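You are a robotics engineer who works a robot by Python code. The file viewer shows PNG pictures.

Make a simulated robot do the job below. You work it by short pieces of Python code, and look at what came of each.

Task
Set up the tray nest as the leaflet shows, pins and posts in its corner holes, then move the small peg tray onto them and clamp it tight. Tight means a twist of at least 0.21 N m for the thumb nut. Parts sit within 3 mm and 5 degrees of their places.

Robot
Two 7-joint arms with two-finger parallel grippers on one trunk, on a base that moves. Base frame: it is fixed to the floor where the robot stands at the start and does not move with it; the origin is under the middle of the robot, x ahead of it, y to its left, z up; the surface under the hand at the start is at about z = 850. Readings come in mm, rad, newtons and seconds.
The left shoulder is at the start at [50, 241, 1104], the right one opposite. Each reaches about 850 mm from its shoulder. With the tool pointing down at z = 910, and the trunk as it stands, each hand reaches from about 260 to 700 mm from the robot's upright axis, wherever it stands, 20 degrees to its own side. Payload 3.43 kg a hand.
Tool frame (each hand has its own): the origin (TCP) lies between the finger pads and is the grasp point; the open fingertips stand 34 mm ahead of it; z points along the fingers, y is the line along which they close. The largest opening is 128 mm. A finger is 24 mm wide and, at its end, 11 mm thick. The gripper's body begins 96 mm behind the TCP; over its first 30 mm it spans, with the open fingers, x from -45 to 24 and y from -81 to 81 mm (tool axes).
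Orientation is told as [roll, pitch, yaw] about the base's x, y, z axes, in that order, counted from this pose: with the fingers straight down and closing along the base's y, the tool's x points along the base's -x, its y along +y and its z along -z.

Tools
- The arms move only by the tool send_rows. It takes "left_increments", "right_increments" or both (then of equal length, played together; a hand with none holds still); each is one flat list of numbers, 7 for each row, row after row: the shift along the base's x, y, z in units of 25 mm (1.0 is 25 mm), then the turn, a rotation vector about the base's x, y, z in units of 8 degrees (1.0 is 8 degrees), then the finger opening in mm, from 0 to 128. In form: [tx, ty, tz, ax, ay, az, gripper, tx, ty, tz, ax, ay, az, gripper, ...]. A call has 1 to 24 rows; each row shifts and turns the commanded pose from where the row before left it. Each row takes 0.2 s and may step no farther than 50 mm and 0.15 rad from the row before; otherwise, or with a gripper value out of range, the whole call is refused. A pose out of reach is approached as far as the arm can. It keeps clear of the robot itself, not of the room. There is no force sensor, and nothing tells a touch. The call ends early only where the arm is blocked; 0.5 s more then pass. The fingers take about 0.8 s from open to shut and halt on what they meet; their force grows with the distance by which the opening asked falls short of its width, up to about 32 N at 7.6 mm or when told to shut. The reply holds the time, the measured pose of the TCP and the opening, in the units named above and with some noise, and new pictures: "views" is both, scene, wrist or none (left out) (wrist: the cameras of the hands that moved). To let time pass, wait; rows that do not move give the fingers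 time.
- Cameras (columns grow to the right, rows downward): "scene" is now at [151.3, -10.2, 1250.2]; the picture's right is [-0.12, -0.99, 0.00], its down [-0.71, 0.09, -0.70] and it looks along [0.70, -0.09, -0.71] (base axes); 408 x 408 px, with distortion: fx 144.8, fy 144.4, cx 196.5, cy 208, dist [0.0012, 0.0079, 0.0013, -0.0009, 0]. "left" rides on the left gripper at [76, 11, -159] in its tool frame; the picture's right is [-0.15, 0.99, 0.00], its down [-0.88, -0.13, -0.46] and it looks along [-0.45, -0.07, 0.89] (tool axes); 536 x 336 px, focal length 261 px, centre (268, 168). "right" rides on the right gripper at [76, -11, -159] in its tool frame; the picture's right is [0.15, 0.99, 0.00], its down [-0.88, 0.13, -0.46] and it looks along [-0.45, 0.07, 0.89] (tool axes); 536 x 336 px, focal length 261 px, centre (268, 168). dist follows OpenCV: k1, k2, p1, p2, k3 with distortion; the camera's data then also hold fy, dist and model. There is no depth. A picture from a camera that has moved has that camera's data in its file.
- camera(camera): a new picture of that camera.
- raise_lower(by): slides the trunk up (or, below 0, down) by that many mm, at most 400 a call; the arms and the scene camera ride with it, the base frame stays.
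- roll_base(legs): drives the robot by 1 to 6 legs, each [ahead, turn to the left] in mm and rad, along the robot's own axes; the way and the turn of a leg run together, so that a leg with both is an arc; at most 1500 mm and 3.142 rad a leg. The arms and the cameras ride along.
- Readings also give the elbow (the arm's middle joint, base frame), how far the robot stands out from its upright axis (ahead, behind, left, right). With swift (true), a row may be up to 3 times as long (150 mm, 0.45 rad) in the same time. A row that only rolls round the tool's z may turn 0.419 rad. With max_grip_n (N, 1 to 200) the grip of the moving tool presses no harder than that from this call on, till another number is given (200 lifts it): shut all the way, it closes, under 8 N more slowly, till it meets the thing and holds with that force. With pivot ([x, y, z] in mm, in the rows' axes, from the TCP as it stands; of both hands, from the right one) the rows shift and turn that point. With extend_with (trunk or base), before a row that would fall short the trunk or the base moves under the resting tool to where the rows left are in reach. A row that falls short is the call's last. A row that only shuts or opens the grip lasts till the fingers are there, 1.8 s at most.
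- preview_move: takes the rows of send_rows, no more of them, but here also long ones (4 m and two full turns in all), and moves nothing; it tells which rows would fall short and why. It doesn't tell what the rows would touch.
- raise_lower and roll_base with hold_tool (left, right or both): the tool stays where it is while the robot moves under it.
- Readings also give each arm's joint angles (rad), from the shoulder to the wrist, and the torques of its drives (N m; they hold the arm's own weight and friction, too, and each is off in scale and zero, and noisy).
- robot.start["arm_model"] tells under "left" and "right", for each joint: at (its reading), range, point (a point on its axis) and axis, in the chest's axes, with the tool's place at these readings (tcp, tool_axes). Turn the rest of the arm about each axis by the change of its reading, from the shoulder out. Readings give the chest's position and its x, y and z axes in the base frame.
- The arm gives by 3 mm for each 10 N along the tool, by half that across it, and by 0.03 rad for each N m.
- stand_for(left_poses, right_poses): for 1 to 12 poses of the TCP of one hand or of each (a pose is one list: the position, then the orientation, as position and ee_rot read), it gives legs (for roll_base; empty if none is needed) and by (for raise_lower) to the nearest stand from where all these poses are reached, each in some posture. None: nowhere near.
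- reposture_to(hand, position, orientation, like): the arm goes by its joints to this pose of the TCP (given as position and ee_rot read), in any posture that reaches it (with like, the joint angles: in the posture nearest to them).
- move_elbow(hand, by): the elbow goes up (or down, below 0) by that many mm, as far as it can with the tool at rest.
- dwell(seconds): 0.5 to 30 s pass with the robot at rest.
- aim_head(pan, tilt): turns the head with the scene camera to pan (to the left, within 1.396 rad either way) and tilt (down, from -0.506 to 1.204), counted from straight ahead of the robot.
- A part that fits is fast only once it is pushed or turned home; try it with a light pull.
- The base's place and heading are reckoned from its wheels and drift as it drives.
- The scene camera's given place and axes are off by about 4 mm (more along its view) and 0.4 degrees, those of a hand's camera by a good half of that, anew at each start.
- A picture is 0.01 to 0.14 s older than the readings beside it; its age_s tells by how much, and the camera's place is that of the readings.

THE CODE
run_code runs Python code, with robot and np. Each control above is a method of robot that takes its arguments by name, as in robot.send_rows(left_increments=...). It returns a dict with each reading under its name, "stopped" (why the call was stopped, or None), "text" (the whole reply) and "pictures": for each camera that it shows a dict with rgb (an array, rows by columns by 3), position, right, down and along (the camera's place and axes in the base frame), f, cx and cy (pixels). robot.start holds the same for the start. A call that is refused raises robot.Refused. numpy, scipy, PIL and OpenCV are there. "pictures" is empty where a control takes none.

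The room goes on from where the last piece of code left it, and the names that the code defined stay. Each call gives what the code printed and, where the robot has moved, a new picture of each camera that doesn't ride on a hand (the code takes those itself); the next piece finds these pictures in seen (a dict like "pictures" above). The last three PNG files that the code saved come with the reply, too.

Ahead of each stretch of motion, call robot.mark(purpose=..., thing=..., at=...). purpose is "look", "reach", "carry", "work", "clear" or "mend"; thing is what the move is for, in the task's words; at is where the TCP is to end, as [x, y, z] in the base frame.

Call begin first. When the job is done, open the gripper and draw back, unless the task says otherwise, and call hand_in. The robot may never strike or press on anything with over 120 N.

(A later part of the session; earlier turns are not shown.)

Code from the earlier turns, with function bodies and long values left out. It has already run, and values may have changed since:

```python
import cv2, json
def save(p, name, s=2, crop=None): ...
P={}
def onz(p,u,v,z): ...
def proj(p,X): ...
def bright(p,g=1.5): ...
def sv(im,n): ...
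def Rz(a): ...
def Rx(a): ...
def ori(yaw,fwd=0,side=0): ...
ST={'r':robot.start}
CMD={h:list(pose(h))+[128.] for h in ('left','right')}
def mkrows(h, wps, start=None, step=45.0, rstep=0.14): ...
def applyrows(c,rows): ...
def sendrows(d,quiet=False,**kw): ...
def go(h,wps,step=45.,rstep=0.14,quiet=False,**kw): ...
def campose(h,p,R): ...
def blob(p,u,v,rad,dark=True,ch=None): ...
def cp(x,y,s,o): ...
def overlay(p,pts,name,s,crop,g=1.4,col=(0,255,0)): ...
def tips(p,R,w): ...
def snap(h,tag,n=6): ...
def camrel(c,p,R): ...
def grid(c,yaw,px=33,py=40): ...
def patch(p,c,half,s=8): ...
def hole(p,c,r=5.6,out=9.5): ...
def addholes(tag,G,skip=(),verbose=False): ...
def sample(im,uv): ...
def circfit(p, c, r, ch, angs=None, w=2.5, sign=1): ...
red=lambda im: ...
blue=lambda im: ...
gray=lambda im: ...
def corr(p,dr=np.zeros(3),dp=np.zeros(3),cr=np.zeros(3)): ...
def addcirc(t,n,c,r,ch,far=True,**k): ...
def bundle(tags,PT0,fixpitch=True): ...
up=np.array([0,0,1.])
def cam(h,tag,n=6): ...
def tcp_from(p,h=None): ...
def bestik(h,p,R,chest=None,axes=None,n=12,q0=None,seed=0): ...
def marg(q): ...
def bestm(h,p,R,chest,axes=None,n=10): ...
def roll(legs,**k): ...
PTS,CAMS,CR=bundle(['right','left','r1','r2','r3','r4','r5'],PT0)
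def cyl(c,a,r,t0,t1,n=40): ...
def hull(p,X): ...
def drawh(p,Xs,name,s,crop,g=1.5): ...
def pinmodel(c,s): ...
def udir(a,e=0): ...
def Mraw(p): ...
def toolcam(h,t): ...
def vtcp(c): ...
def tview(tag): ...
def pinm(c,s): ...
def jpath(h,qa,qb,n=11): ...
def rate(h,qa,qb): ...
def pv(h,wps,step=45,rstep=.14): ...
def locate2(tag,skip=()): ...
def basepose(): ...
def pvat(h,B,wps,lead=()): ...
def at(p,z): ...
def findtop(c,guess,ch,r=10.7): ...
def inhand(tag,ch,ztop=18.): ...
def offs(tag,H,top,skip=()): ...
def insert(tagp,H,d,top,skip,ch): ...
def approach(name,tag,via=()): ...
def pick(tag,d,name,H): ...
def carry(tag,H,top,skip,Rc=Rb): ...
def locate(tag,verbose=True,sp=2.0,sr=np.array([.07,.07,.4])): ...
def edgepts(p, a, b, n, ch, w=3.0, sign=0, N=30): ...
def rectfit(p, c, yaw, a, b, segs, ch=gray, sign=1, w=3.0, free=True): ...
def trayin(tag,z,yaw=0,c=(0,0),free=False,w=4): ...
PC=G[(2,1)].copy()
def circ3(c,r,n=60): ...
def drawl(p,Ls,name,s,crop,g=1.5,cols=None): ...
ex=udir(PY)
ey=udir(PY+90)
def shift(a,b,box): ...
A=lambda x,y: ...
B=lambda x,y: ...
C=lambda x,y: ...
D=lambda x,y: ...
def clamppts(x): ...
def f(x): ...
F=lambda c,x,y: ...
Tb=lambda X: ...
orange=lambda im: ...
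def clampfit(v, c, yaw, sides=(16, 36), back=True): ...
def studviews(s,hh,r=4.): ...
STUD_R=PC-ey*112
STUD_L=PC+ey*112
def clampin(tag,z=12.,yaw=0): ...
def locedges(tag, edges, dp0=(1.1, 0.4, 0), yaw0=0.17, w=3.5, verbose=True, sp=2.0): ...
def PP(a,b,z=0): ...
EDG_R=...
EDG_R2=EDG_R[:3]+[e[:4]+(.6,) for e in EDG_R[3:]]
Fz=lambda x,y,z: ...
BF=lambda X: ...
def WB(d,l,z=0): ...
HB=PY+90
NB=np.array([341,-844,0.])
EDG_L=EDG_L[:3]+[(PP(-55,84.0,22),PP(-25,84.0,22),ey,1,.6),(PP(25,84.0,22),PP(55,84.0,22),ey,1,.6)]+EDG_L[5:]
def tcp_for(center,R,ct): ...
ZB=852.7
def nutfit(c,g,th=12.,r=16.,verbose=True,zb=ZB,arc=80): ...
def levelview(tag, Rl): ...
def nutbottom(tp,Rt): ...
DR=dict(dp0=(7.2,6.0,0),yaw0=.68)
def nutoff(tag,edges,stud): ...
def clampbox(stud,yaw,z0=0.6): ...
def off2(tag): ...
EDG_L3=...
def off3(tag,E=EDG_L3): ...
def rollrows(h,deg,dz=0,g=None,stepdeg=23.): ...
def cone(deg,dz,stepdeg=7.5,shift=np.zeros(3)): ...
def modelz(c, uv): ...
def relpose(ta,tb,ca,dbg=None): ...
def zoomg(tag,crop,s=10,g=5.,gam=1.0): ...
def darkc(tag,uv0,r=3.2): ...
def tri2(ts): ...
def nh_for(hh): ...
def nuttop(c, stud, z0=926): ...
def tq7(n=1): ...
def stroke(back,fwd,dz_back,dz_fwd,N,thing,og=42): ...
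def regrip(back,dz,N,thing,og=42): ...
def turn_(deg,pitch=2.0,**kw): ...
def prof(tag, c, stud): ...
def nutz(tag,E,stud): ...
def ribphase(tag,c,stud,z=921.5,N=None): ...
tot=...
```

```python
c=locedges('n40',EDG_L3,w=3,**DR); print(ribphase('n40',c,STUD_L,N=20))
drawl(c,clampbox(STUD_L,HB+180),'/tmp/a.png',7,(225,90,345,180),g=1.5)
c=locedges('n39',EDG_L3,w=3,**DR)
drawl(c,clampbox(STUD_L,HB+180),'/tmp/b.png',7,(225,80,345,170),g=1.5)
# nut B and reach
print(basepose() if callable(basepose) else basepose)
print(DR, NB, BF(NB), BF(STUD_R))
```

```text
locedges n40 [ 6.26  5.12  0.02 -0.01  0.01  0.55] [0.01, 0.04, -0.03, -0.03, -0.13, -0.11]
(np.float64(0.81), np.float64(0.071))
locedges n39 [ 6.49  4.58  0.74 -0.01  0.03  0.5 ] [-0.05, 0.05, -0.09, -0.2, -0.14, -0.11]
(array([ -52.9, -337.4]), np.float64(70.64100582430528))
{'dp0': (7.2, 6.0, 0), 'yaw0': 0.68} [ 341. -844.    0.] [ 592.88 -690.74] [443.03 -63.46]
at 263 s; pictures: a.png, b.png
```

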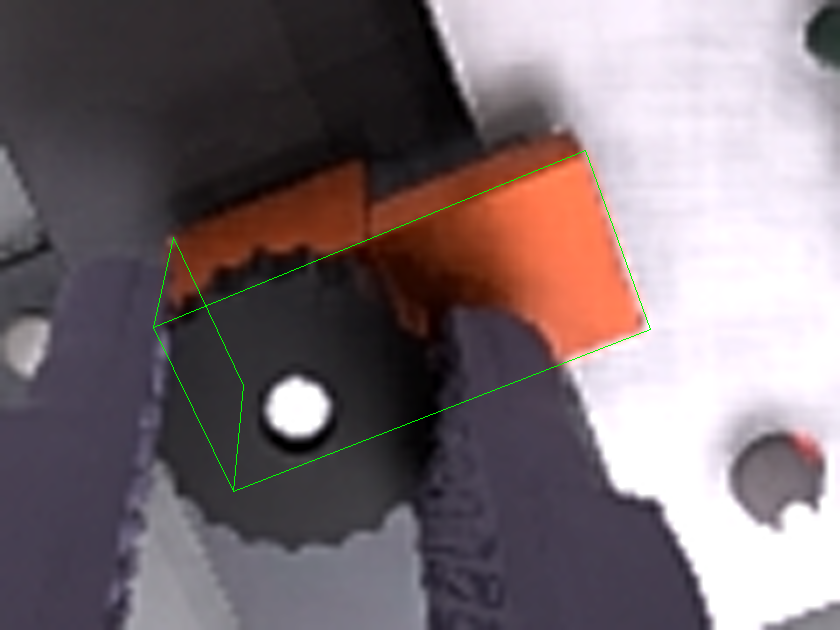

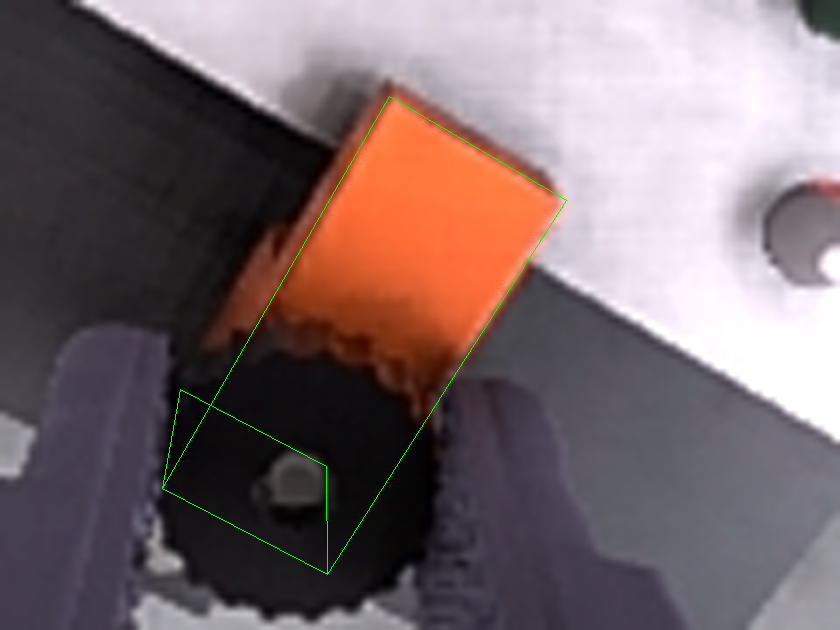

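```python
ims=[]
for t in ('s1','s3'):
    p=P[t]; dd=np.arange(760,330,-1.); ll=np.arange(-400,-950,-1.)
    G_=dd[:,None,None]*ex+ll[None,:,None]*ey+up*(ZB+5)
    uv=proj(p,G_.reshape(-1,3)).reshape(len(dd),len(ll),2).astype(np.float32)
    im=cv2.remap(p['rgb'],uv[...,0],uv[...,1],cv2.INTER_CUBIC); ims.append(np.clip(im*1.8,0,255).astype(np.uint8))
sv(np.hstack(ims),'/tmp/z.png')
b,hd=basepose()
pB=at(NB-np.array([7,6,0]),886); pS=at(STUD_R-np.array([7,6,0]),945)
p0,R0_,g=CMD['right']
for back in (250,300,350):
    B_=(*(b-back*udir(hd)[:2]),hd)
    for yw in (-110,-20):
        lead=[(at(p0,1040),ori(200),60)]
        mid=(at(pB,1040)+at(p0,1040)-back*udir(hd))/2
        w=[(mid,ori((200+360+yw)/2),60),(at(pB,1040),ori(yw),60),(pB,ori(yw),60),(at(pB,1040),ori(yw),60),(at((pB+pS)/2,1040),ori((yw+71)/2),60),(at(pS,1000),ori(71),60),(pS,ori(71),60)]
        print(back,yw,pvat('right',B_,w,lead)[:600])
```

```text
250 -110 right hand would fall short: row 3, 4, 5, 6 (row 3: joint 2, 6 at its end (1 is at the shoulder); short by 171.0 mm and 0.244 rad; another posture of the arm reaches the last pose; with extend_with the robot looks for a place from which the rows are in reach)
250 -20 right hand would fall short: row 3, 4, 5, 6 (row 3: joint 2, 6 at its end (1 is at the shoulder); short by 171.0 mm and 0.663 rad; another posture of the arm reaches the last pose; with extend_with the robot looks for a place from which the rows are in reach)
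300 -110 right hand would fall short: row 3, 4, 5, 6 (row 3: joint 2, 6 at its end (1 is at the shoulder); short by 118.0 mm and 0.175 rad; another posture of the arm reaches the last pose; with extend_with the robot looks for a place from which the rows are in reach)
300 -20 right hand would fall short: row 3, 4, 5, 6 (row 3: joint 2, 6 at its end (1 is at the shoulder); short by 118.0 mm and 0.489 rad; another posture of the arm reaches the last pose; with extend_with the robot looks for a place from which the rows are in reach)
350 -110 right hand would fall short: row 3, 4, 5, 6, 7, 8 (row 3: joint 2, 6 at its end (1 is at the shoulder); short by 62.0 mm and 0.105 rad; another posture of the arm reaches the last pose; with extend_with the robot looks for a place from which the rows are in reach)
350 -20 right hand would fall short: row 3, 4, 5, 6, 7, 8 (row 3: joint 2, 6 at its end (1 is at the shoulder); short by 61.0 mm and 0.297 rad; another posture of the arm reaches the last pose; with extend_with the robot looks for a place from which the rows are in reach)
at 263 s; pictures: scene, z.png
```

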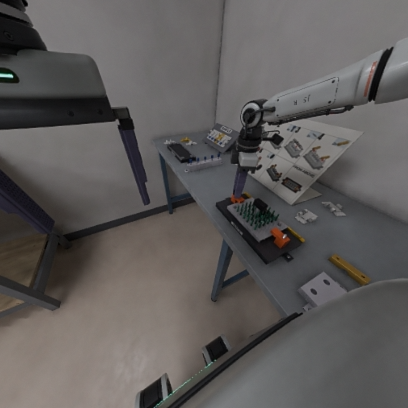

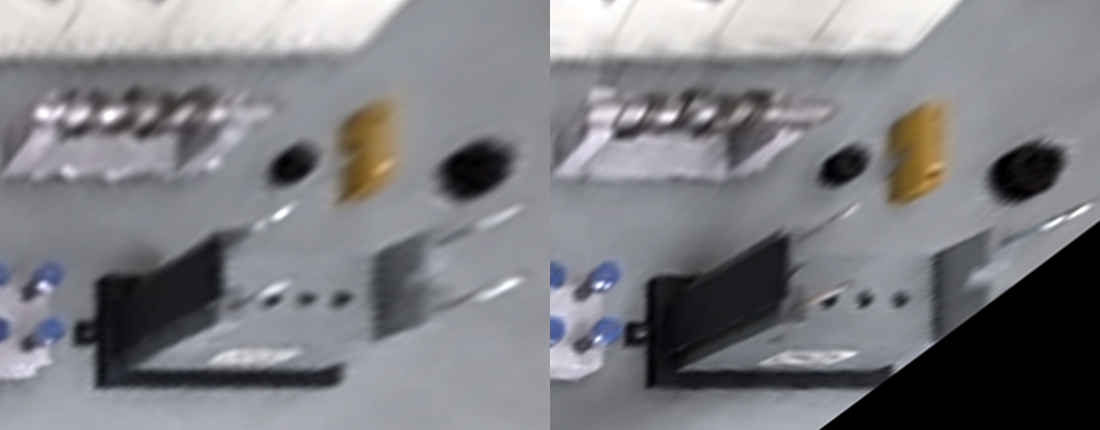

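```python
def arcend(b,hd,s,t):
    th=np.radians(hd); tr=np.radians(t)
    return (b[0]+s/tr*(np.sin(th+tr)-np.sin(th)),b[1]-s/tr*(np.cos(th+tr)-np.cos(th)),hd+t)
for s_,t_ in ((-200,-25),(-230,-25),(-180,-30),(-210,-30)):
    B_=arcend(b,hd,s_,t_); print(s_,t_,np.round(B_),BF(np.array([B_[0]+7,B_[1]+6])))
    ride=np.r_[B_[0],B_[1],0]+Rz(t_)@(at(p0,1040)-np.r_[b,0])
    for yw in (-110,-20):
        lead=[(at(p0,1040),ori(200),60)]
        w=[((ride+at(pB,1040))/2,ori((200+t_+360+yw)/2),60),(at(pB,1040),ori(yw),60),(pB,ori(yw),60),(at(pB,1040),ori(yw),60),(at((pB+pS)/2,1040),ori((yw+45)/2),60),(at(pS,1000),ori(45),60),(pS,ori(45),60)]
        print('  ',yw,pvat('right',B_,w,lead)[:300])
pp=P['n40']; 
for t in ('n40','n39','t9'): print(t,P[t]['position'])
```

```text
-200 -25 [-158. -506.   46.] [  17.06 -521.85]
   -110 right hand would fall short: row 7, 8 (row 7: joint 1, 2 at its end (1 is at the shoulder); short by 69.0 mm and 0.297 rad; another posture of the arm reaches the last pose; with extend_with the robot looks for a place from which the rows are in reach)
   -20 right hand would fall short: row 7, 8 (row 7: joint 1, 2 at its end (1 is at the shoulder); short by 69.0 mm and 0.122 rad; another posture of the arm reaches the last pose; with extend_with the robot looks for a place from which the rows are in reach)
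-230 -25 [-173. -531.   46.] [  10.25 -550.82]
   -110 right hand would fall short: row 7, 8 (row 7: joint 1, 2 at its end (1 is at the shoulder); short by 97.0 mm and 0.401 rad; another posture of the arm reaches the last pose; with extend_with the robot looks for a place from which the rows are in reach)
   -20 right hand would fall short: row 7, 8 (row 7: joint 1, 2 at its end (1 is at the shoulder); short by 97.0 mm and 0.157 rad; another posture of the arm reaches the last pose; with extend_with the robot looks for a place from which the rows are in reach)
-180 -30 [-153. -484.   41.] [  14.22 -499.98]
   -110 right hand would fall short: row 7, 8 (row 7: joint 1, 2 at its end (1 is at the shoulder); short by 90.0 mm and 0.384 rad; another posture of the arm reaches the last pose; with extend_with the robot looks for a place from which the rows are in reach)
   -20 right hand would fall short: row 7, 8 (row 7: joint 1, 2 at its end (1 is at the shoulder); short by 91.0 mm and 0.157 rad; another posture of the arm reaches the last pose; with extend_with the robot looks for a place from which the rows are in reach)
-210 -30 [-170. -509.   41.] [   6.19 -528.53]
   -110 right hand would fall short: row 7, 8 (row 7: joint 1, 2 at its end (1 is at the shoulder); short by 119.0 mm and 0.489 rad; another posture of the arm reaches the last pose; with extend_with the robot looks for a place from which the rows are in reach)
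   -20 right hand would fall short: row 7, 8 (row 7: joint 1, 2 at its end (1 is at the shoulder); short by 118.0 mm and 0.192 rad; another posture of the arm reaches the last pose; with extend_with the robot looks for a place from which the rows are in reach)
n40 [ 520.5  -46.5 1099.6]
n39 [ 478.   -70.6 1099.3]
t9 [ 447.1  -20.7 1166.9]
at 263 s; pictures: scene
```

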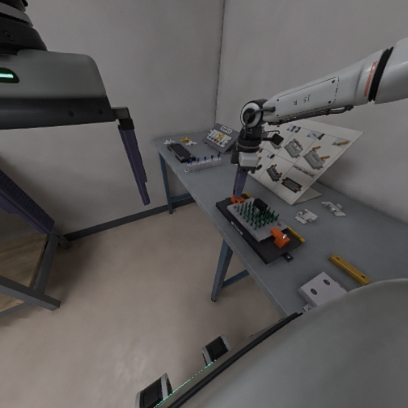

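```python
import re
def tryst(s_,t_,dzt=0,yw=-20,ys=45,zh=1030):
    B_=arcend(b,hd,s_,t_); u_=up*dzt
    ride=np.r_[B_[0],B_[1],0]+Rz(t_)@(at(p0,1040)-np.r_[b,0])
    lead=[(at(p0,1040),ori(200),60)]
    w=[((ride+at(pB,zh)-u_)/2,ori((200+t_+360+yw)/2),60),(at(pB,zh)-u_,ori(yw),60),(pB-u_,ori(yw),60),(at(pB,zh)-u_,ori(yw),60),(at((pB+pS)/2,zh)-u_,ori((yw+ys)/2),60),(at(pS,975)-u_,ori(ys),60),(pS-u_,ori(ys),60)]
    t=pvat('right',B_,w,lead); m=re.search(r'row ([\d, ]+) \(row \d+: (.*?) (at its end|;).*?short by ([\d.]+)',t)
    return 'ok' if 'every row' in t else (m.group(1)+'|'+m.group(2)+'|'+m.group(4) if m else t[:120])
for dzt in (0,-80,80):
    for t_ in (-15,-22,-30,-38):
        print(dzt,t_,[(s_,tryst(s_,t_,dzt)) for s_ in (-40,-90,-140,-190,-240)])
```

```text
0 -15 [(-40, '3, 4, 5, 6|joint 2, 6|226.0'), (-90, '3, 4, 5, 6|joint 2, 6|171.0'), (-140, '3, 4, 5, 6|joint 2, 6|113.0'), (-190, '3, 4, 5, 6|joint 2, 6|52.0'), (-240, '4, 7, 8|joint 2, 6|49.0')]
0 -22 [(-40, '3, 4, 5, 6|joint 2, 6|127.0'), (-90, '3, 4, 5, 6|joint 2, 6|65.0'), (-140, '4, 5|joint 2, 6|85.0'), (-190, '7, 8|joint 1, 2|33.0'), (-240, '7, 8|joint 1, 2|80.0')]
0 -30 [(-40, '4|joint 2, 6|21.0'), (-90, '7, 8|joint 1, 2|9.0'), (-140, '7, 8|joint 1, 2|52.0'), (-190, '7, 8|joint 1, 2|97.0'), (-240, '7, 8|joint 1, 2|146.0')]
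0 -38 [(-40, '7, 8|joint 1, 2|33.0'), (-90, '7, 8|joint 1, 2|74.0'), (-140, '7, 8|joint 1, 2|117.0'), (-190, '7, 8|joint 1, 2|163.0'), (-240, '7, 8|joint 1, 2|211.0')]
-80 -15 [(-40, '3, 4, 5, 6|joint 2, 6|238.0'), (-90, '3, 4, 5, 6|joint 2, 6|185.0'), (-140, '3, 4, 5, 6|joint 2, 6|129.0'), (-190, '3, 4, 5, 6|joint 2, 6|73.0'), (-240, '3, 5, 7, 8|joint 2, 6|10.0')]
-80 -22 [(-40, '3, 4, 5, 6|joint 2, 6|145.0'), (-90, '3, 4, 5, 6|joint 2, 6|87.0'), (-140, '3, 5|joint 2, 6|23.0'), (-190, '7, 8|joint 1, 2|47.0'), (-240, '7, 8|joint 1, 2|97.0')]
-80 -30 [(-40, 'ok'), (-90, '7, 8|joint 1, 2|21.0'), (-140, '7, 8|joint 1, 2|67.0'), (-190, '7, 8|joint 1, 2|114.0'), (-240, '7, 8|joint 1, 2|167.0')]
-80 -38 [(-40, '7, 8|joint 2|47.0'), (-90, '7, 8|joint 1, 2|90.0'), (-140, '7, 8|joint 1, 2|136.0'), (-190, '7, 8|joint 2|185.0'), (-240, '7, 8|joint 1, 2|235.0')]
80 -15 [(-40, '3, 4, 5, 6|joint 2, 6|230.0'), (-90, '2, 3, 4, 5, 6|joint 6|130.0'), (-140, '3, 4, 5, 6|joint 2, 6|119.0'), (-190, '3, 4, 5, 6|joint 2, 6|60.0'), (-240, '2, 3, 4, 5, 6, 7, 8|joint 6|61.0')]
80 -22 [(-40, '3, 4, 5, 6|joint 2, 6|132.0'), (-90, '3, 4, 5, 6|joint 2, 6|70.0'), (-140, '3, 4, 5|joint 2, 6|7.0'), (-190, 'ok'), (-240, '3, 5, 6, 7, 8|joint 1, 6|217.0')]
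80 -30 [(-40, '4, 5|joint 2, 6|97.0'), (-90, 'ok'), (-140, '2, 3, 5, 6, 7, 8|joint 1, 6|8.0'), (-190, '3, 5, 6, 7, 8|joint 1, 6|170.0'), (-240, '3, 5, 7, 8|joint 1, 6|76.0')]
80 -38 [(-40, '2, 3, 5, 6, 7, 8|joint 6|44.0'), (-90, '3, 5, 6, 7, 8|joint 1, 6|193.0'), (-140, '3, 5, 7, 8|joint 1, 6|102.0'), (-190, '7, 8|joint 1, 2|165.0'), (-240, '7, 8|joint 1, 2|211.0')]
at 263 s; pictures: scene
```

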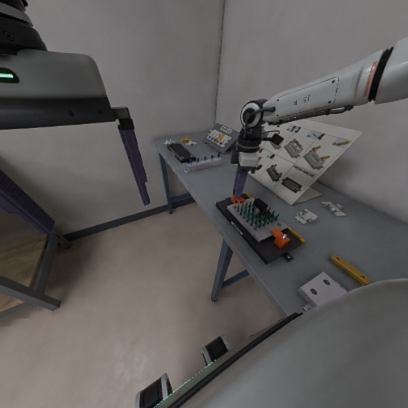

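```python
p0,R0_,g=CMD['right']; y0=np.degrees(np.arctan2(-R0_[1,0],-R0_[0,0])); print(y0)
robot.mark(purpose='clear',thing='left thumb nut',at=list(map(float,at(p0-ey*40,1035))))
rows=[[0,0,0,0,0,0,54]]; st=applyrows(CMD['right'],rows)
r2,e=mkrows('right',[(at(p0,968),ori(y0+4),54,2),(at(p0-ey*40,1035),ori(y0+36),54,4)],start=st)
sendrows({'right':rows+r2},max_grip_n=200)
snap('right','n41'); save(bright(P['n41'],1.5),'/tmp/a.png',2)
robot.mark(purpose='reach',thing='second thumb nut',at=list(map(float,pB)))
r=roll([[-215,float(np.radians(-26))]])
print(basepose(),r['stopped'])
snap('right','o1'); save(bright(P['o1'],1.5),'/tmp/b.png',2)
```

```text
128.00000000000247
t 265.4 stopped None base [-47.4, -340.4, 1.229] chest [-53.2, -337.6, 1104.6]
right pos [ 451.5  -34.5 1036.2] rot [  0.17   0.11 164.38] w 54.2 | err [-0.22  0.6   1.2 ] [-0.2  -0.06  0.38]
   q [-0.503, 2.299, 0.546, 1.58, -0.948, 1.496, 1.868] tq [9.82, 5.2, 4.45, -3.89, 0.13, 0.07, -0.11] elb [439.9, -330.6, 1285.3]
t 267.4 stopped None base [-167.8, -522.1, 0.784] chest [-166.7, -522.4, 1104.9]
left pos [  74.4 -236.7 1120.7] rot [-0.11  0.   45.38] w 127.7 | err [0. 0. 0.] [0. 0. 0.]
   q [1.939, 0.243, -1.189, 1.576, -1.171, 2.009, -1.642] tq [12.15, 1.13, 5.23, -1.16, -0.05, 0.19, 0.01] elb [-141.9, -79.3, 1221.9]
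right pos [ 420.6 -465.  1036.4] rot [ -0.06  -0.17 138.66] w 54.2 | err [0. 0. 0.] [0. 0. 0.]
   q [-0.499, 2.297, 0.545, 1.583, -0.948, 1.492, 1.871] tq [10.29, 4.69, 4.52, -3.32, 0.01, -0.03, -0.11] elb [283.5, -732.0, 1285.3]
(array([-166.7, -522.4]), np.float64(45.17016091532799)) None
at 267 s; pictures: scene, a.png, b.png
```

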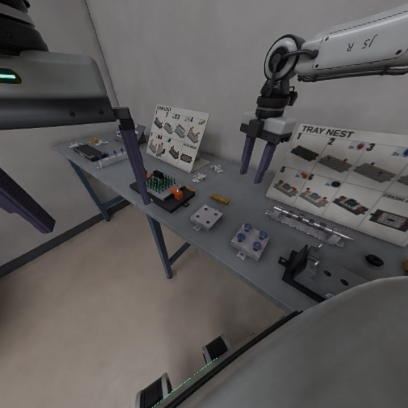

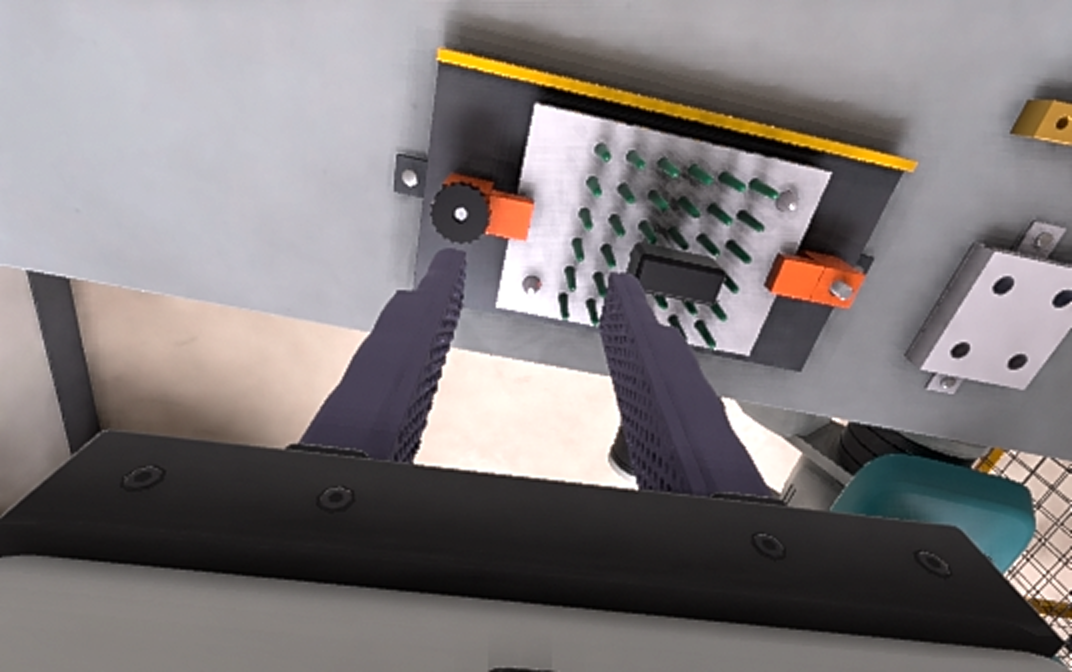

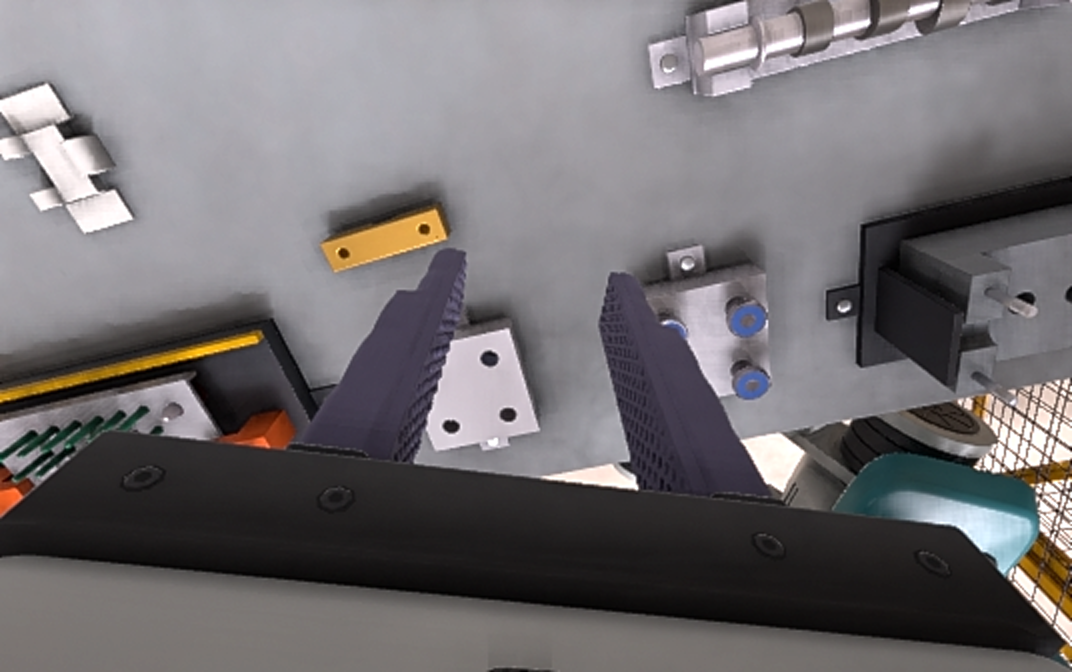

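```python
s=snap('scene','s10'); g_=s['rgb'].astype(float).mean(2)[252:270,362:388]; w_=np.clip(45-g_,0,None); ys,xs=np.mgrid[252:270,362:388]
u,v=(w_*xs).sum()/w_.sum(),(w_*ys).sum()/w_.sum(); X=onz(s,u,v,861); print(u,v,X,pB)
p0=CMD['right'][0].copy(); hb=at((X+pB)/2,960)
w=[(p0+.45*at(hb-p0,0)-up*8,ori(190),54),(at(p0+.88*(hb-p0),1000),ori(240),54),(hb,ori(251),54)]
print(pv('right',w+[(at(hb,886),ori(251),54)]))
robot.mark(purpose='reach',thing='second thumb nut',at=list(map(float,at(hb,886))))
go('right',w)
c=cam('right','o2'); save(bright(P['o2'],1.5),'/tmp/b.png',2)
```

```text
373.2833407600738 260.5035330065567 [ 323.03 -849.76  861.  ] [ 334. -850.  886.]
every row is in reach
t 272.2 stopped None base [-168.1, -522.5, 0.784] chest [-166.8, -522.5, 1105.0]
right pos [ 329.6 -848.9  959.8] rot [  -0.23    0.17 -109.15] w 54.2 | err [ 1.09  0.98 -0.2 ] [ 0.24  0.16 -0.15]
   q [1.309, 2.405, -1.21, 2.019, -1.312, 1.649, -0.791] tq [-2.77, 1.81, 5.05, -2.05, 0.1, -0.02, -0.08] elb [47.9, -964.0, 1166.9]
at 272 s; pictures: scene, b.png
```

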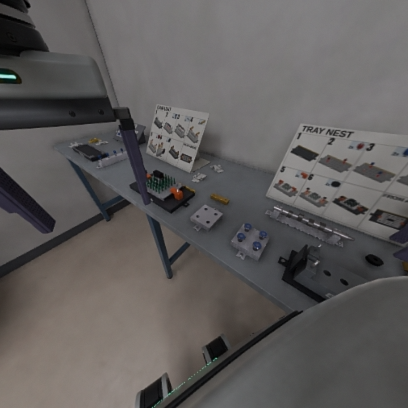

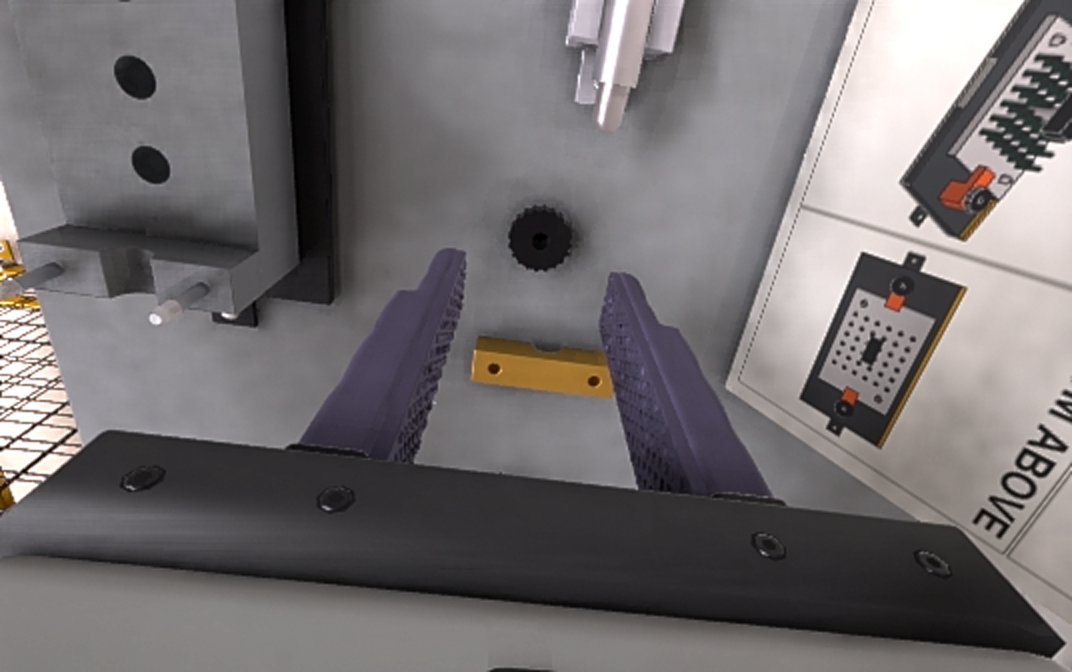

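```python
g0=onz(c,269.7,119.8,ZB+16); top,bot,hl=nutfit(c,g0,th=10,r=15.5,zb=ZB+6)
tp,Rt=vtcp(c); print('vtcp',tp,'cmd',CMD['right'][0]); 
NBc=(top[0]+bot[0]+hl[0])/3; print(NBc, 'offset',NBc-tp)
drawl(c,[circ3(at(NBc,ZB+16),15.5),circ3(at(NBc,ZB+6),15.5),circ3(at(NBc,ZB+16),4.3)],'/tmp/z.png',12,(245,95,295,145),g=3)
```

```text
top (array([ 330.95, -845.78,  868.7 ]), np.float64(15.27), 0.3) bot (array([ 331.06, -846.88,  858.7 ]), np.float64(16.13), 0.29) hole (array([ 330.81, -845.84,  868.7 ]), np.float64(4.14), 0.2)
vtcp [ 328.75 -846.48  962.57] cmd [ 328.51 -849.88  960.  ]
[ 330.94 -846.17  865.37] offset [  2.19   0.32 -97.2 ]
at 272 s; pictures: z.png
```

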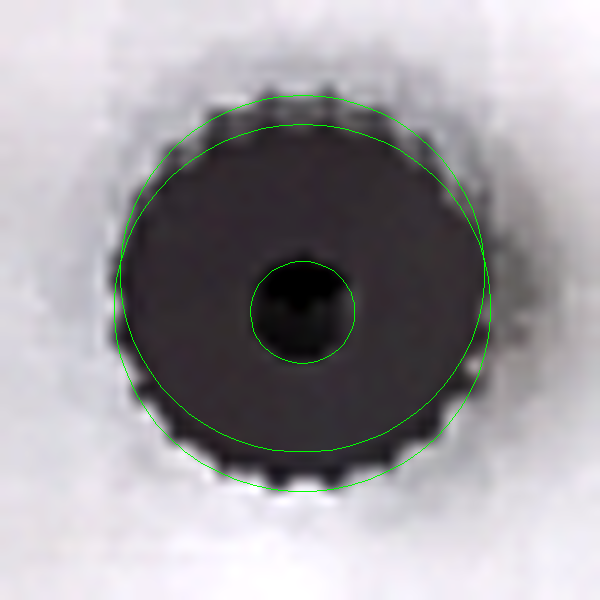

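```python
NBc=np.array([330.9,-845.9,0]); tg=CMD['right'][0]+at(NBc-1.1*udir(-109)-tp,0); tg[2]=887.3
go('right',[(at(tg,900),None,46,3),(tg,None,46,2),(tg,None,0,1)])
c=cam('right','o3'); tp,Rt=vtcp(c)
g0=onz(c,267,149,ZB+16); top,bot,hl=nutfit(c,g0,th=10,r=15.5,zb=ZB+6,arc=55)
print(tp,Rt.T@(hl[0]-tp),Rt.T@(top[0]-tp))
save(bright(P['o3'],1.5),'/tmp/b.png',2)
drawl(c,[circ3(at(hl[0],ZB+16),15.5),circ3(at(hl[0],ZB+6),15.5),circ3(at(hl[0],ZB+16),4.3)],'/tmp/z.png',12,(238,120,298,178),g=3)
```

```text
t 274.3 stopped None base [-168.1, -522.5, 0.784] chest [-166.0, -522.0, 1101.7]
right pos [ 329.7 -846.9  885.6] rot [  -0.23    0.17 -109.15] w 30.6 | err [-1.32  1.36 -1.7 ] [ 0.24  0.16 -0.15]
   q [1.337, 2.391, -1.447, 2.061, -1.433, 1.457, -0.777] tq [-2.59, 2.07, 4.98, -1.35, 0.1, 0.01, -0.1] elb [54.1, -963.8, 1153.4]
top (array([ 329.76, -846.04,  868.7 ]), np.float64(14.96), 0.27) bot (array([ 331.01, -839.06,  858.7 ]), np.float64(8.95), 0.36) hole (array([ 329.6, -845.8,  868.7]), np.float64(4.19), 0.35)
[ 330.13 -845.26  889.3 ] [-0.74 -0.25 20.6 ] [-0.91 -0.01 20.6 ]
at 274 s; pictures: scene, b.png, z.png
```

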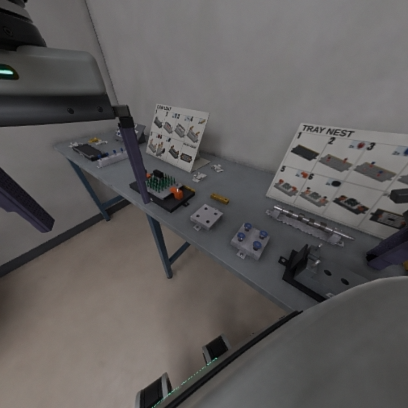

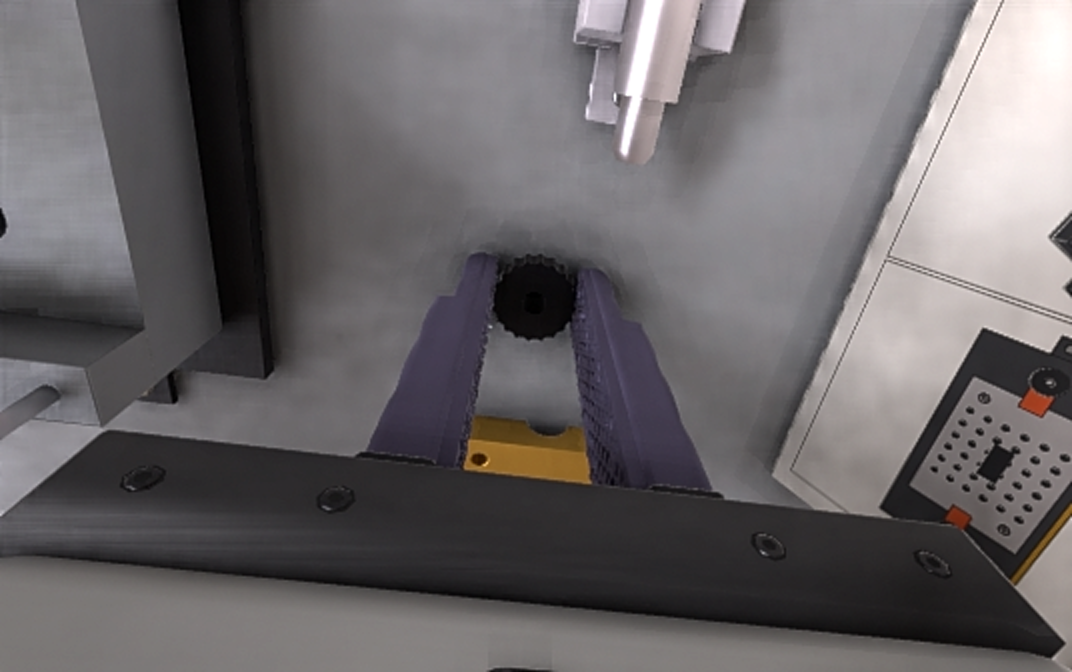

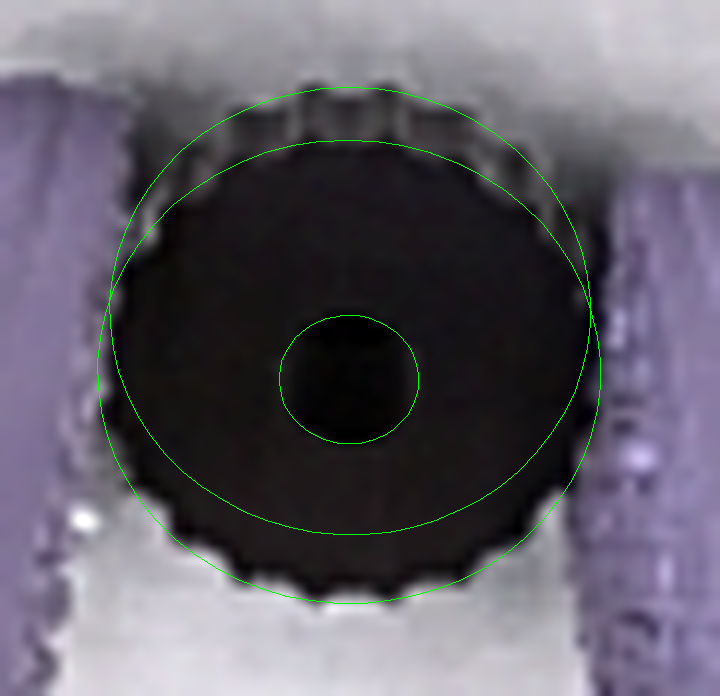

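```python
def showE(E):
    for a,b_,n,sg,sig in E: print(np.round([(a-PC)@ex,(a-PC)@ey,(a-PC)[2]],1),np.round([(b_-PC)@ex,(b_-PC)@ey],1),np.round([n@ex,n@ey]),sg,sig)
print('L'); showE(EDG_L); print('R'); showE(EDG_R); print('R2'); showE(EDG_R2)
NHB=np.array([-.85,-.15,36.6])
b,hd=basepose(); p0=CMD['right'][0].copy()
for t_ in (18,24,30):
    B_=(b[0],b[1],hd+t_); ride=np.r_[b,0]+Rz(t_)@(at(p0,1000)-np.r_[b,0])
    for ys in (50,62,71,80):
        lead=[(at(p0,1000),ori(-80),0)]
        w=[(at((ride+pS)/2,1010),ori((-80+t_+ys)/2),0),(at(pS,975),ori(ys),0),(at(pS,938),ori(ys),0),(at(pS,938),ori(ys-110),0),(at(pS,938),ori(ys-220),0),(at(pS,938),ori(ys-325),0)]
        print(t_,ys,pvat('right',B_,w,lead)[:200])
```

```text
L
[-74.7  50.    0. ] [-74.7 135. ] [-1. -0.] -1 0.15
[-70.  139.7   0. ] [-45.  139.7] [0. 1.] -1 0.15
[ 48.  139.7   0. ] [ 68.  139.7] [0. 1.] -1 0.15
[-55.  84.  22.] [-25.  84.] [0. 1.] 1 0.6
[25. 84. 22.] [55. 84.] [0. 1.] 1 0.6
[-60.1  25.   22. ] [-60.1  80. ] [-1. -0.] 1 0.5
[60.1 25.  22. ] [60.1 80. ] [1. 0.] 1 0.5
R
[-74.7 -30.    0. ] [ -74.8 -135. ] [-1. -0.] -1 0.15
[ -70.  -139.7    0. ] [ -45.  -139.7] [-0. -1.] -1 0.15
[  48.  -139.7    0. ] [  68.  -139.7] [-0. -1.] -1 0.15
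[-55. -85.  22.] [-30. -85.] [-0. -1.] 1 0.3
[ 32. -85.  22.] [ 55. -85.] [-0. -1.] 1 0.3
[-60.1 -25.   22. ] [-60.1 -80. ] [-1. -0.] 1 0.3
[ 60.1 -25.   22. ] [ 60.1 -80. ] [1. 0.] 1 0.3
R2
[-74.7 -30.    0. ] [ -74.8 -135. ] [-1. -0.] -1 0.15
[ -70.  -139.7    0. ] [ -45.  -139.7] [-0. -1.] -1 0.15
[  48.  -139.7    0. ] [  68.  -139.7] [-0. -1.] -1 0.15
[-55. -85.  22.] [-30. -85.] [-0. -1.] 1 0.6
[ 32. -85.  22.] [ 55. -85.] [-0. -1.] 1 0.6
[-60.1 -25.   22. ] [-60.1 -80. ] [-1. -0.] 1 0.6
[ 60.1 -25.   22. ] [ 60.1 -80. ] [1. 0.] 1 0.6
18 50 every row is in reach
18 62 every row is in reach
18 71 every row is in reach
18 80 every row is in reach
24 50 every row is in reach
24 62 every row is in reach
24 71 every row is in reach
24 80 every row is in reach
30 50 every row is in reach
30 62 every row is in reach
30 71 every row is in reach
30 80 every row is in reach
at 274 s; pictures: scene
```

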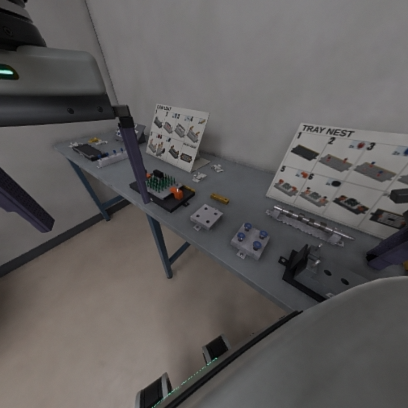

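```python
p0=CMD['right'][0].copy()
robot.mark(purpose='carry',thing='second thumb nut onto the right stud',at=list(map(float,pS)))
go('right',[(at(p0,905),None,0,2),(at(p0,950),ori(-101),0,2),(at(p0+ey*15,1000),ori(-80),0,3)],quiet=True)
print(ST['r']['right_width'],ST['r']['stopped'])
r=roll([[0,float(np.radians(25))]]); CMD['right'][2]=0
p1=CMD['right'][0].copy()
w=[(at(p1+.5*(pS-p1),1005),ori(5),0),(at(p1+.93*(pS-p1),995),ori(56),0),(at(pS,975),ori(66),0)]
print(pv('right',w))
go('right',w)
snap('right','o4'); save(bright(P['o4'],1.5),'/tmp/b.png',2)
```

```text
30.6 None
t 277.9 stopped None base [-163.5, -524.6, 1.222] chest [-164.4, -522.2, 1104.9]
left pos [ -68.  -162.2 1120.5] rot [-0.17  0.   70.19] w 127.7 | err [0. 0. 0.] [0. 0. 0.]
   q [1.937, 0.243, -1.189, 1.578, -1.173, 2.007, -1.644] tq [12.42, 1.06, 5.42, -1.43, 0.03, 0.34, 0.02] elb [-331.2, -106.4, 1221.5]
right pos [ 419.7 -592.6  999.8] rot [  0.23   0.23 -54.95] w 30.6 | err [0. 0. 0.] [0. 0. 0.]
   q [1.321, 2.332, -1.066, 1.983, -1.276, 1.787, -1.236] tq [-1.81, 2.22, 4.78, -2.1, 0.16, -0.01, -0.1] elb [231.1, -820.5, 1163.0]
every row is in reach
t 282.3 stopped None base [-163.5, -524.5, 1.222] chest [-164.2, -523.1, 1101.8]
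right pos [ 392.8 -208.5  976.7] rot [-0.17 -0.06 66.06] w 30.6 | err [ 0.29 -0.77  1.7 ] [-0.02 -0.18  0.06]
   q [1.648, 1.077, -1.325, 1.456, -1.573, 1.888, -2.691] tq [11.89, -0.32, 5.08, -0.23, 0.14, 0.06, -0.08] elb [381.5, -494.5, 1120.3]
at 282 s; pictures: scene, b.png
```

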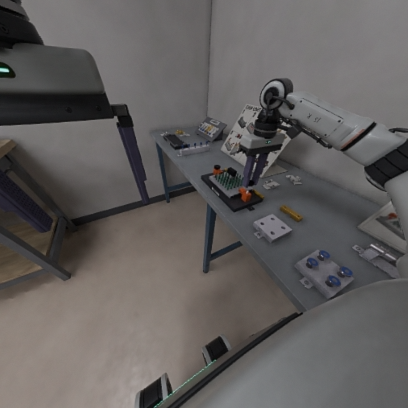

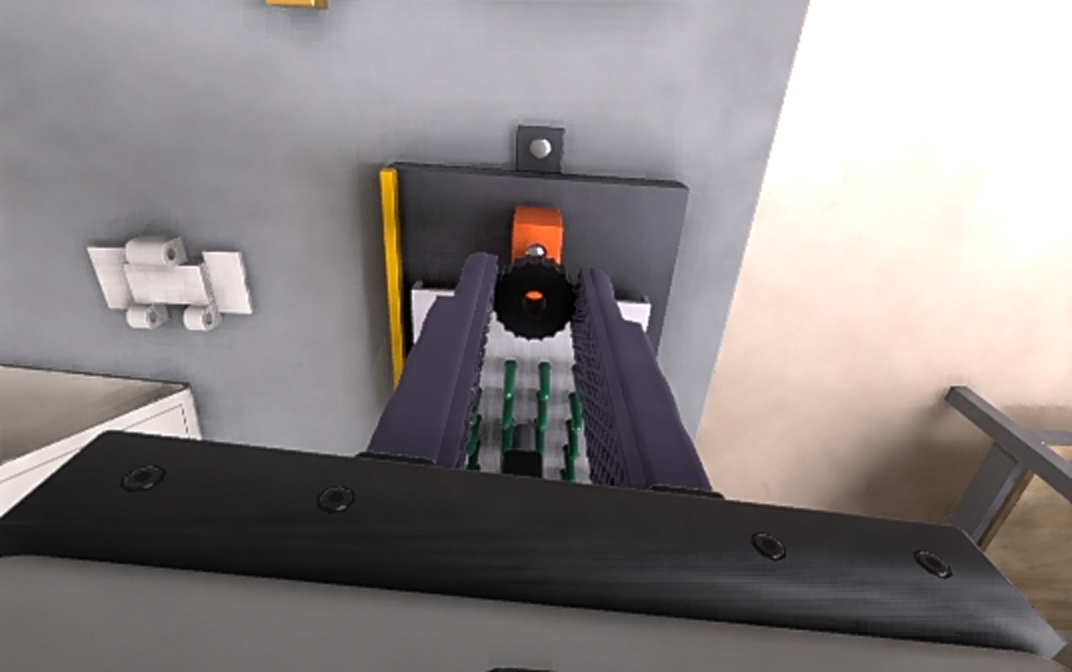

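```python
c=corr(P['o4'],cr=CR['right'])
for uv,X in (((343.7,93.7),PP(-75,-140,0)),((206.7,144.5),PP(60,-85,22)),((324.7,151),PP(-60,-85,22))):
    print(np.round(X-onz(c,*uv,X[2]),1))
dp=np.mean([X-onz(c,*uv,X[2]) for uv,X in (((343.7,93.7),PP(-75,-140,0)),((206.7,144.5),PP(60,-85,22)),((324.7,151),PP(-60,-85,22)))],0)
DR2=dict(dp0=(dp[0],dp[1],0),yaw0=.7)
EDG_R3=[(PP(-74.7,-85,0),PP(-74.7,-135,0),-ex,-1,.15),
        (PP(-70,-139.7,0),PP(-18,-139.7,0),-ey,1,.2),(PP(18,-139.7,0),PP(62,-139.7,0),-ey,1,.2),
        (PP(43,-85,22),PP(57,-85,22),-ey,1,.4),(PP(-57,-85,22),PP(-47,-85,22),-ey,1,.4),
        (PP(60.1,-60,22),PP(60.1,-80,22),ex,1,.4)]
c=locedges('o4',EDG_R3,w=2.5,**DR2); tp,Rt=vtcp(c); N=tp+Rt@NHB; d=STUD_R+up*45-N; print(tp,np.round([d@ex,d@ey,d[2]],2))
box=lambda a0,a1,b0,b1,z:np.array([PP(a0,b0,z),PP(a1,b0,z),PP(a1,b1,z),PP(a0,b1,z),PP(a0,b0,z)])
drawl(c,[box(-75,75,-140,140,0),box(-75,75,-140,140,-20),box(-60,60,-85,85,22),circ3(STUD_R+up*44,4),circ3(STUD_R+up*34,4),circ3(tp+Rt@(NHB-[0,0,16]),15.5),circ3(tp+Rt@(NHB-[0,0,16]),4.3),circ3(N,4.3)]+clampbox(STUD_R,HB),'/tmp/z.png',8,(180,55,360,185),g=1.8)
```

```text
[4.4 6.6 0. ]
[7.5 8.5 0. ]
[5.1 8.7 0. ]
locedges o4 [ 7.14  6.88  1.73 -0.01 -0.01  0.99] [0.06, -0.18, -0.44, 0.44, 0.75, 0.31]
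[ 399.94 -200.69  980.11] [ -0.35  -2.   -25.65]
at 282 s; pictures: z.png
```

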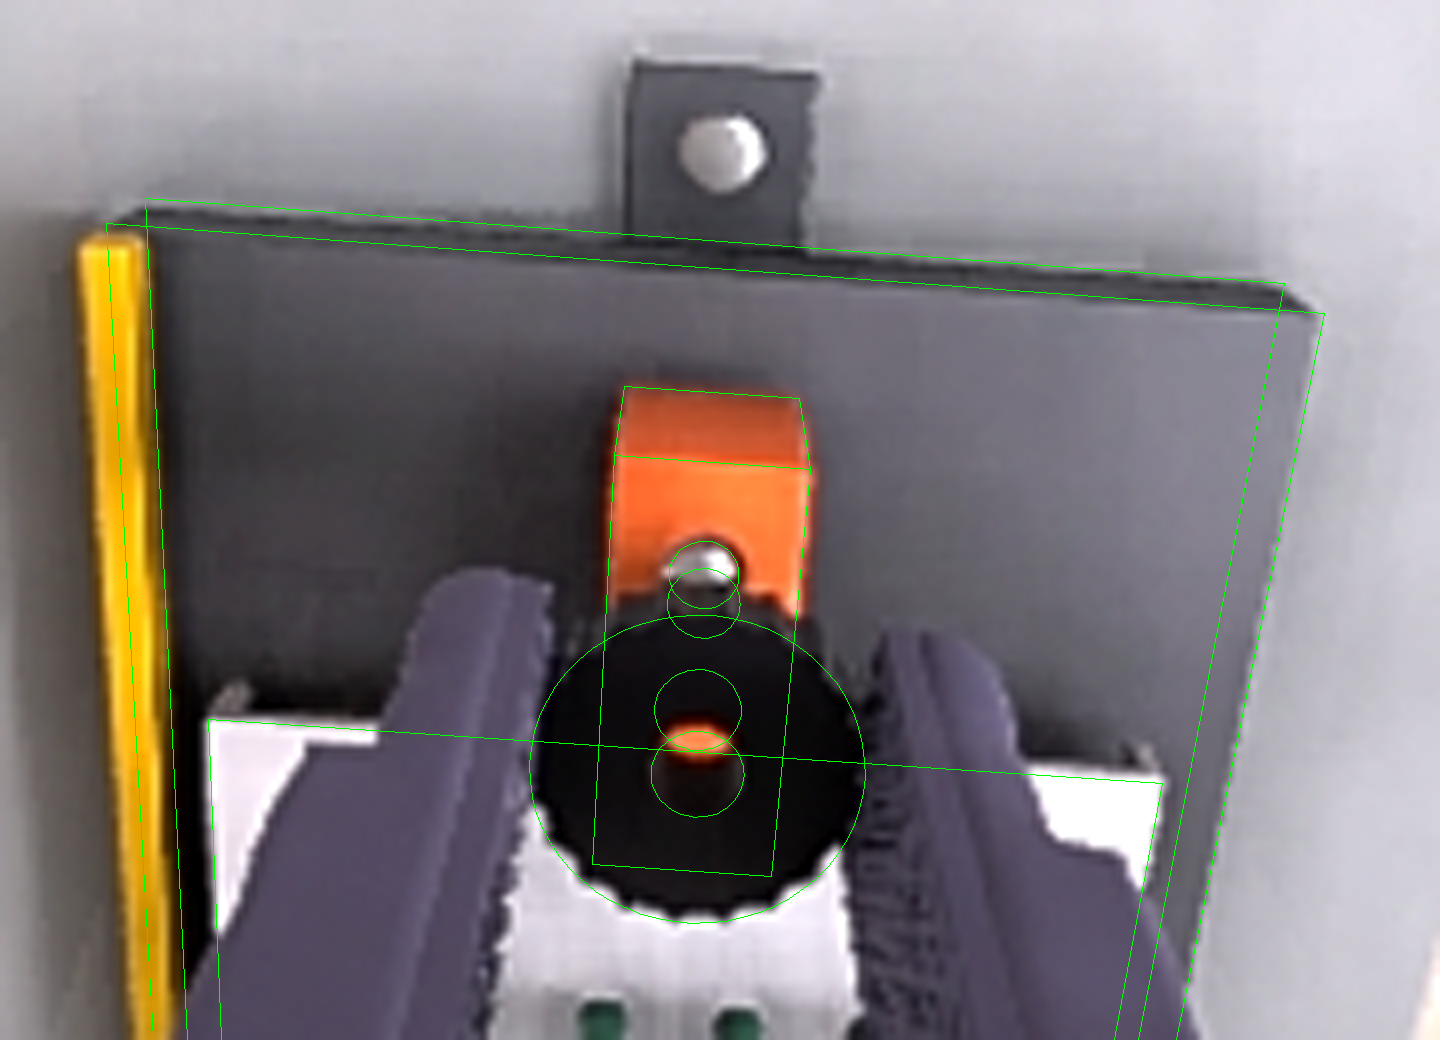

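```python
DR2=dict(dp0=(7.1,6.9,0),yaw0=.95)
p0=CMD['right'][0].copy(); tg=p0+d+up*2.5
go('right',[(p0+at(d,-12),ori(72),0,1),(tg,ori(73),0,2)])
snap('right','o5'); c=locedges('o5',EDG_R3,w=2.5,**DR2); tp,Rt=vtcp(c); N=tp+Rt@NHB; d=STUD_R+up*45-N; print(tp,np.round([d@ex,d@ey,d[2]],2))
drawl(c,[box(-75,75,-140,140,0),box(-75,75,-140,140,-20),box(-60,60,-85,85,22),circ3(STUD_R+up*44,4),circ3(tp+Rt@(NHB-[0,0,16]),15.5),circ3(tp+Rt@(NHB-[0,0,16]),4.3),circ3(N,4.3)]+clampbox(STUD_R,HB),'/tmp/z.png',8,(175,65,365,200),g=1.8)
```

```text
t 283.2 stopped None base [-163.5, -524.5, 1.222] chest [-164.1, -523.0, 1101.8]
right pos [ 392.2 -210.4  951.3] rot [-0.17  0.06 73.05] w 30.6 | err [ 0.66 -0.89 -0.55] [-0.1  -0.15  0.05]
   q [1.599, 1.1, -1.335, 1.491, -1.581, 1.834, -2.803] tq [11.91, -0.31, 5.16, -0.03, -0.01, 0.08, -0.13] elb [383.1, -500.4, 1109.8]
locedges o5 [ 8.06  6.94  0.86 -0.   -0.01  1.07] [0.04, -0.01, -0.41, 0.23, -0.07, 0.0]
[ 398.8  -202.34  955.72] [ 0.22 -0.06 -1.25]
at 283 s; pictures: scene, z.png
```

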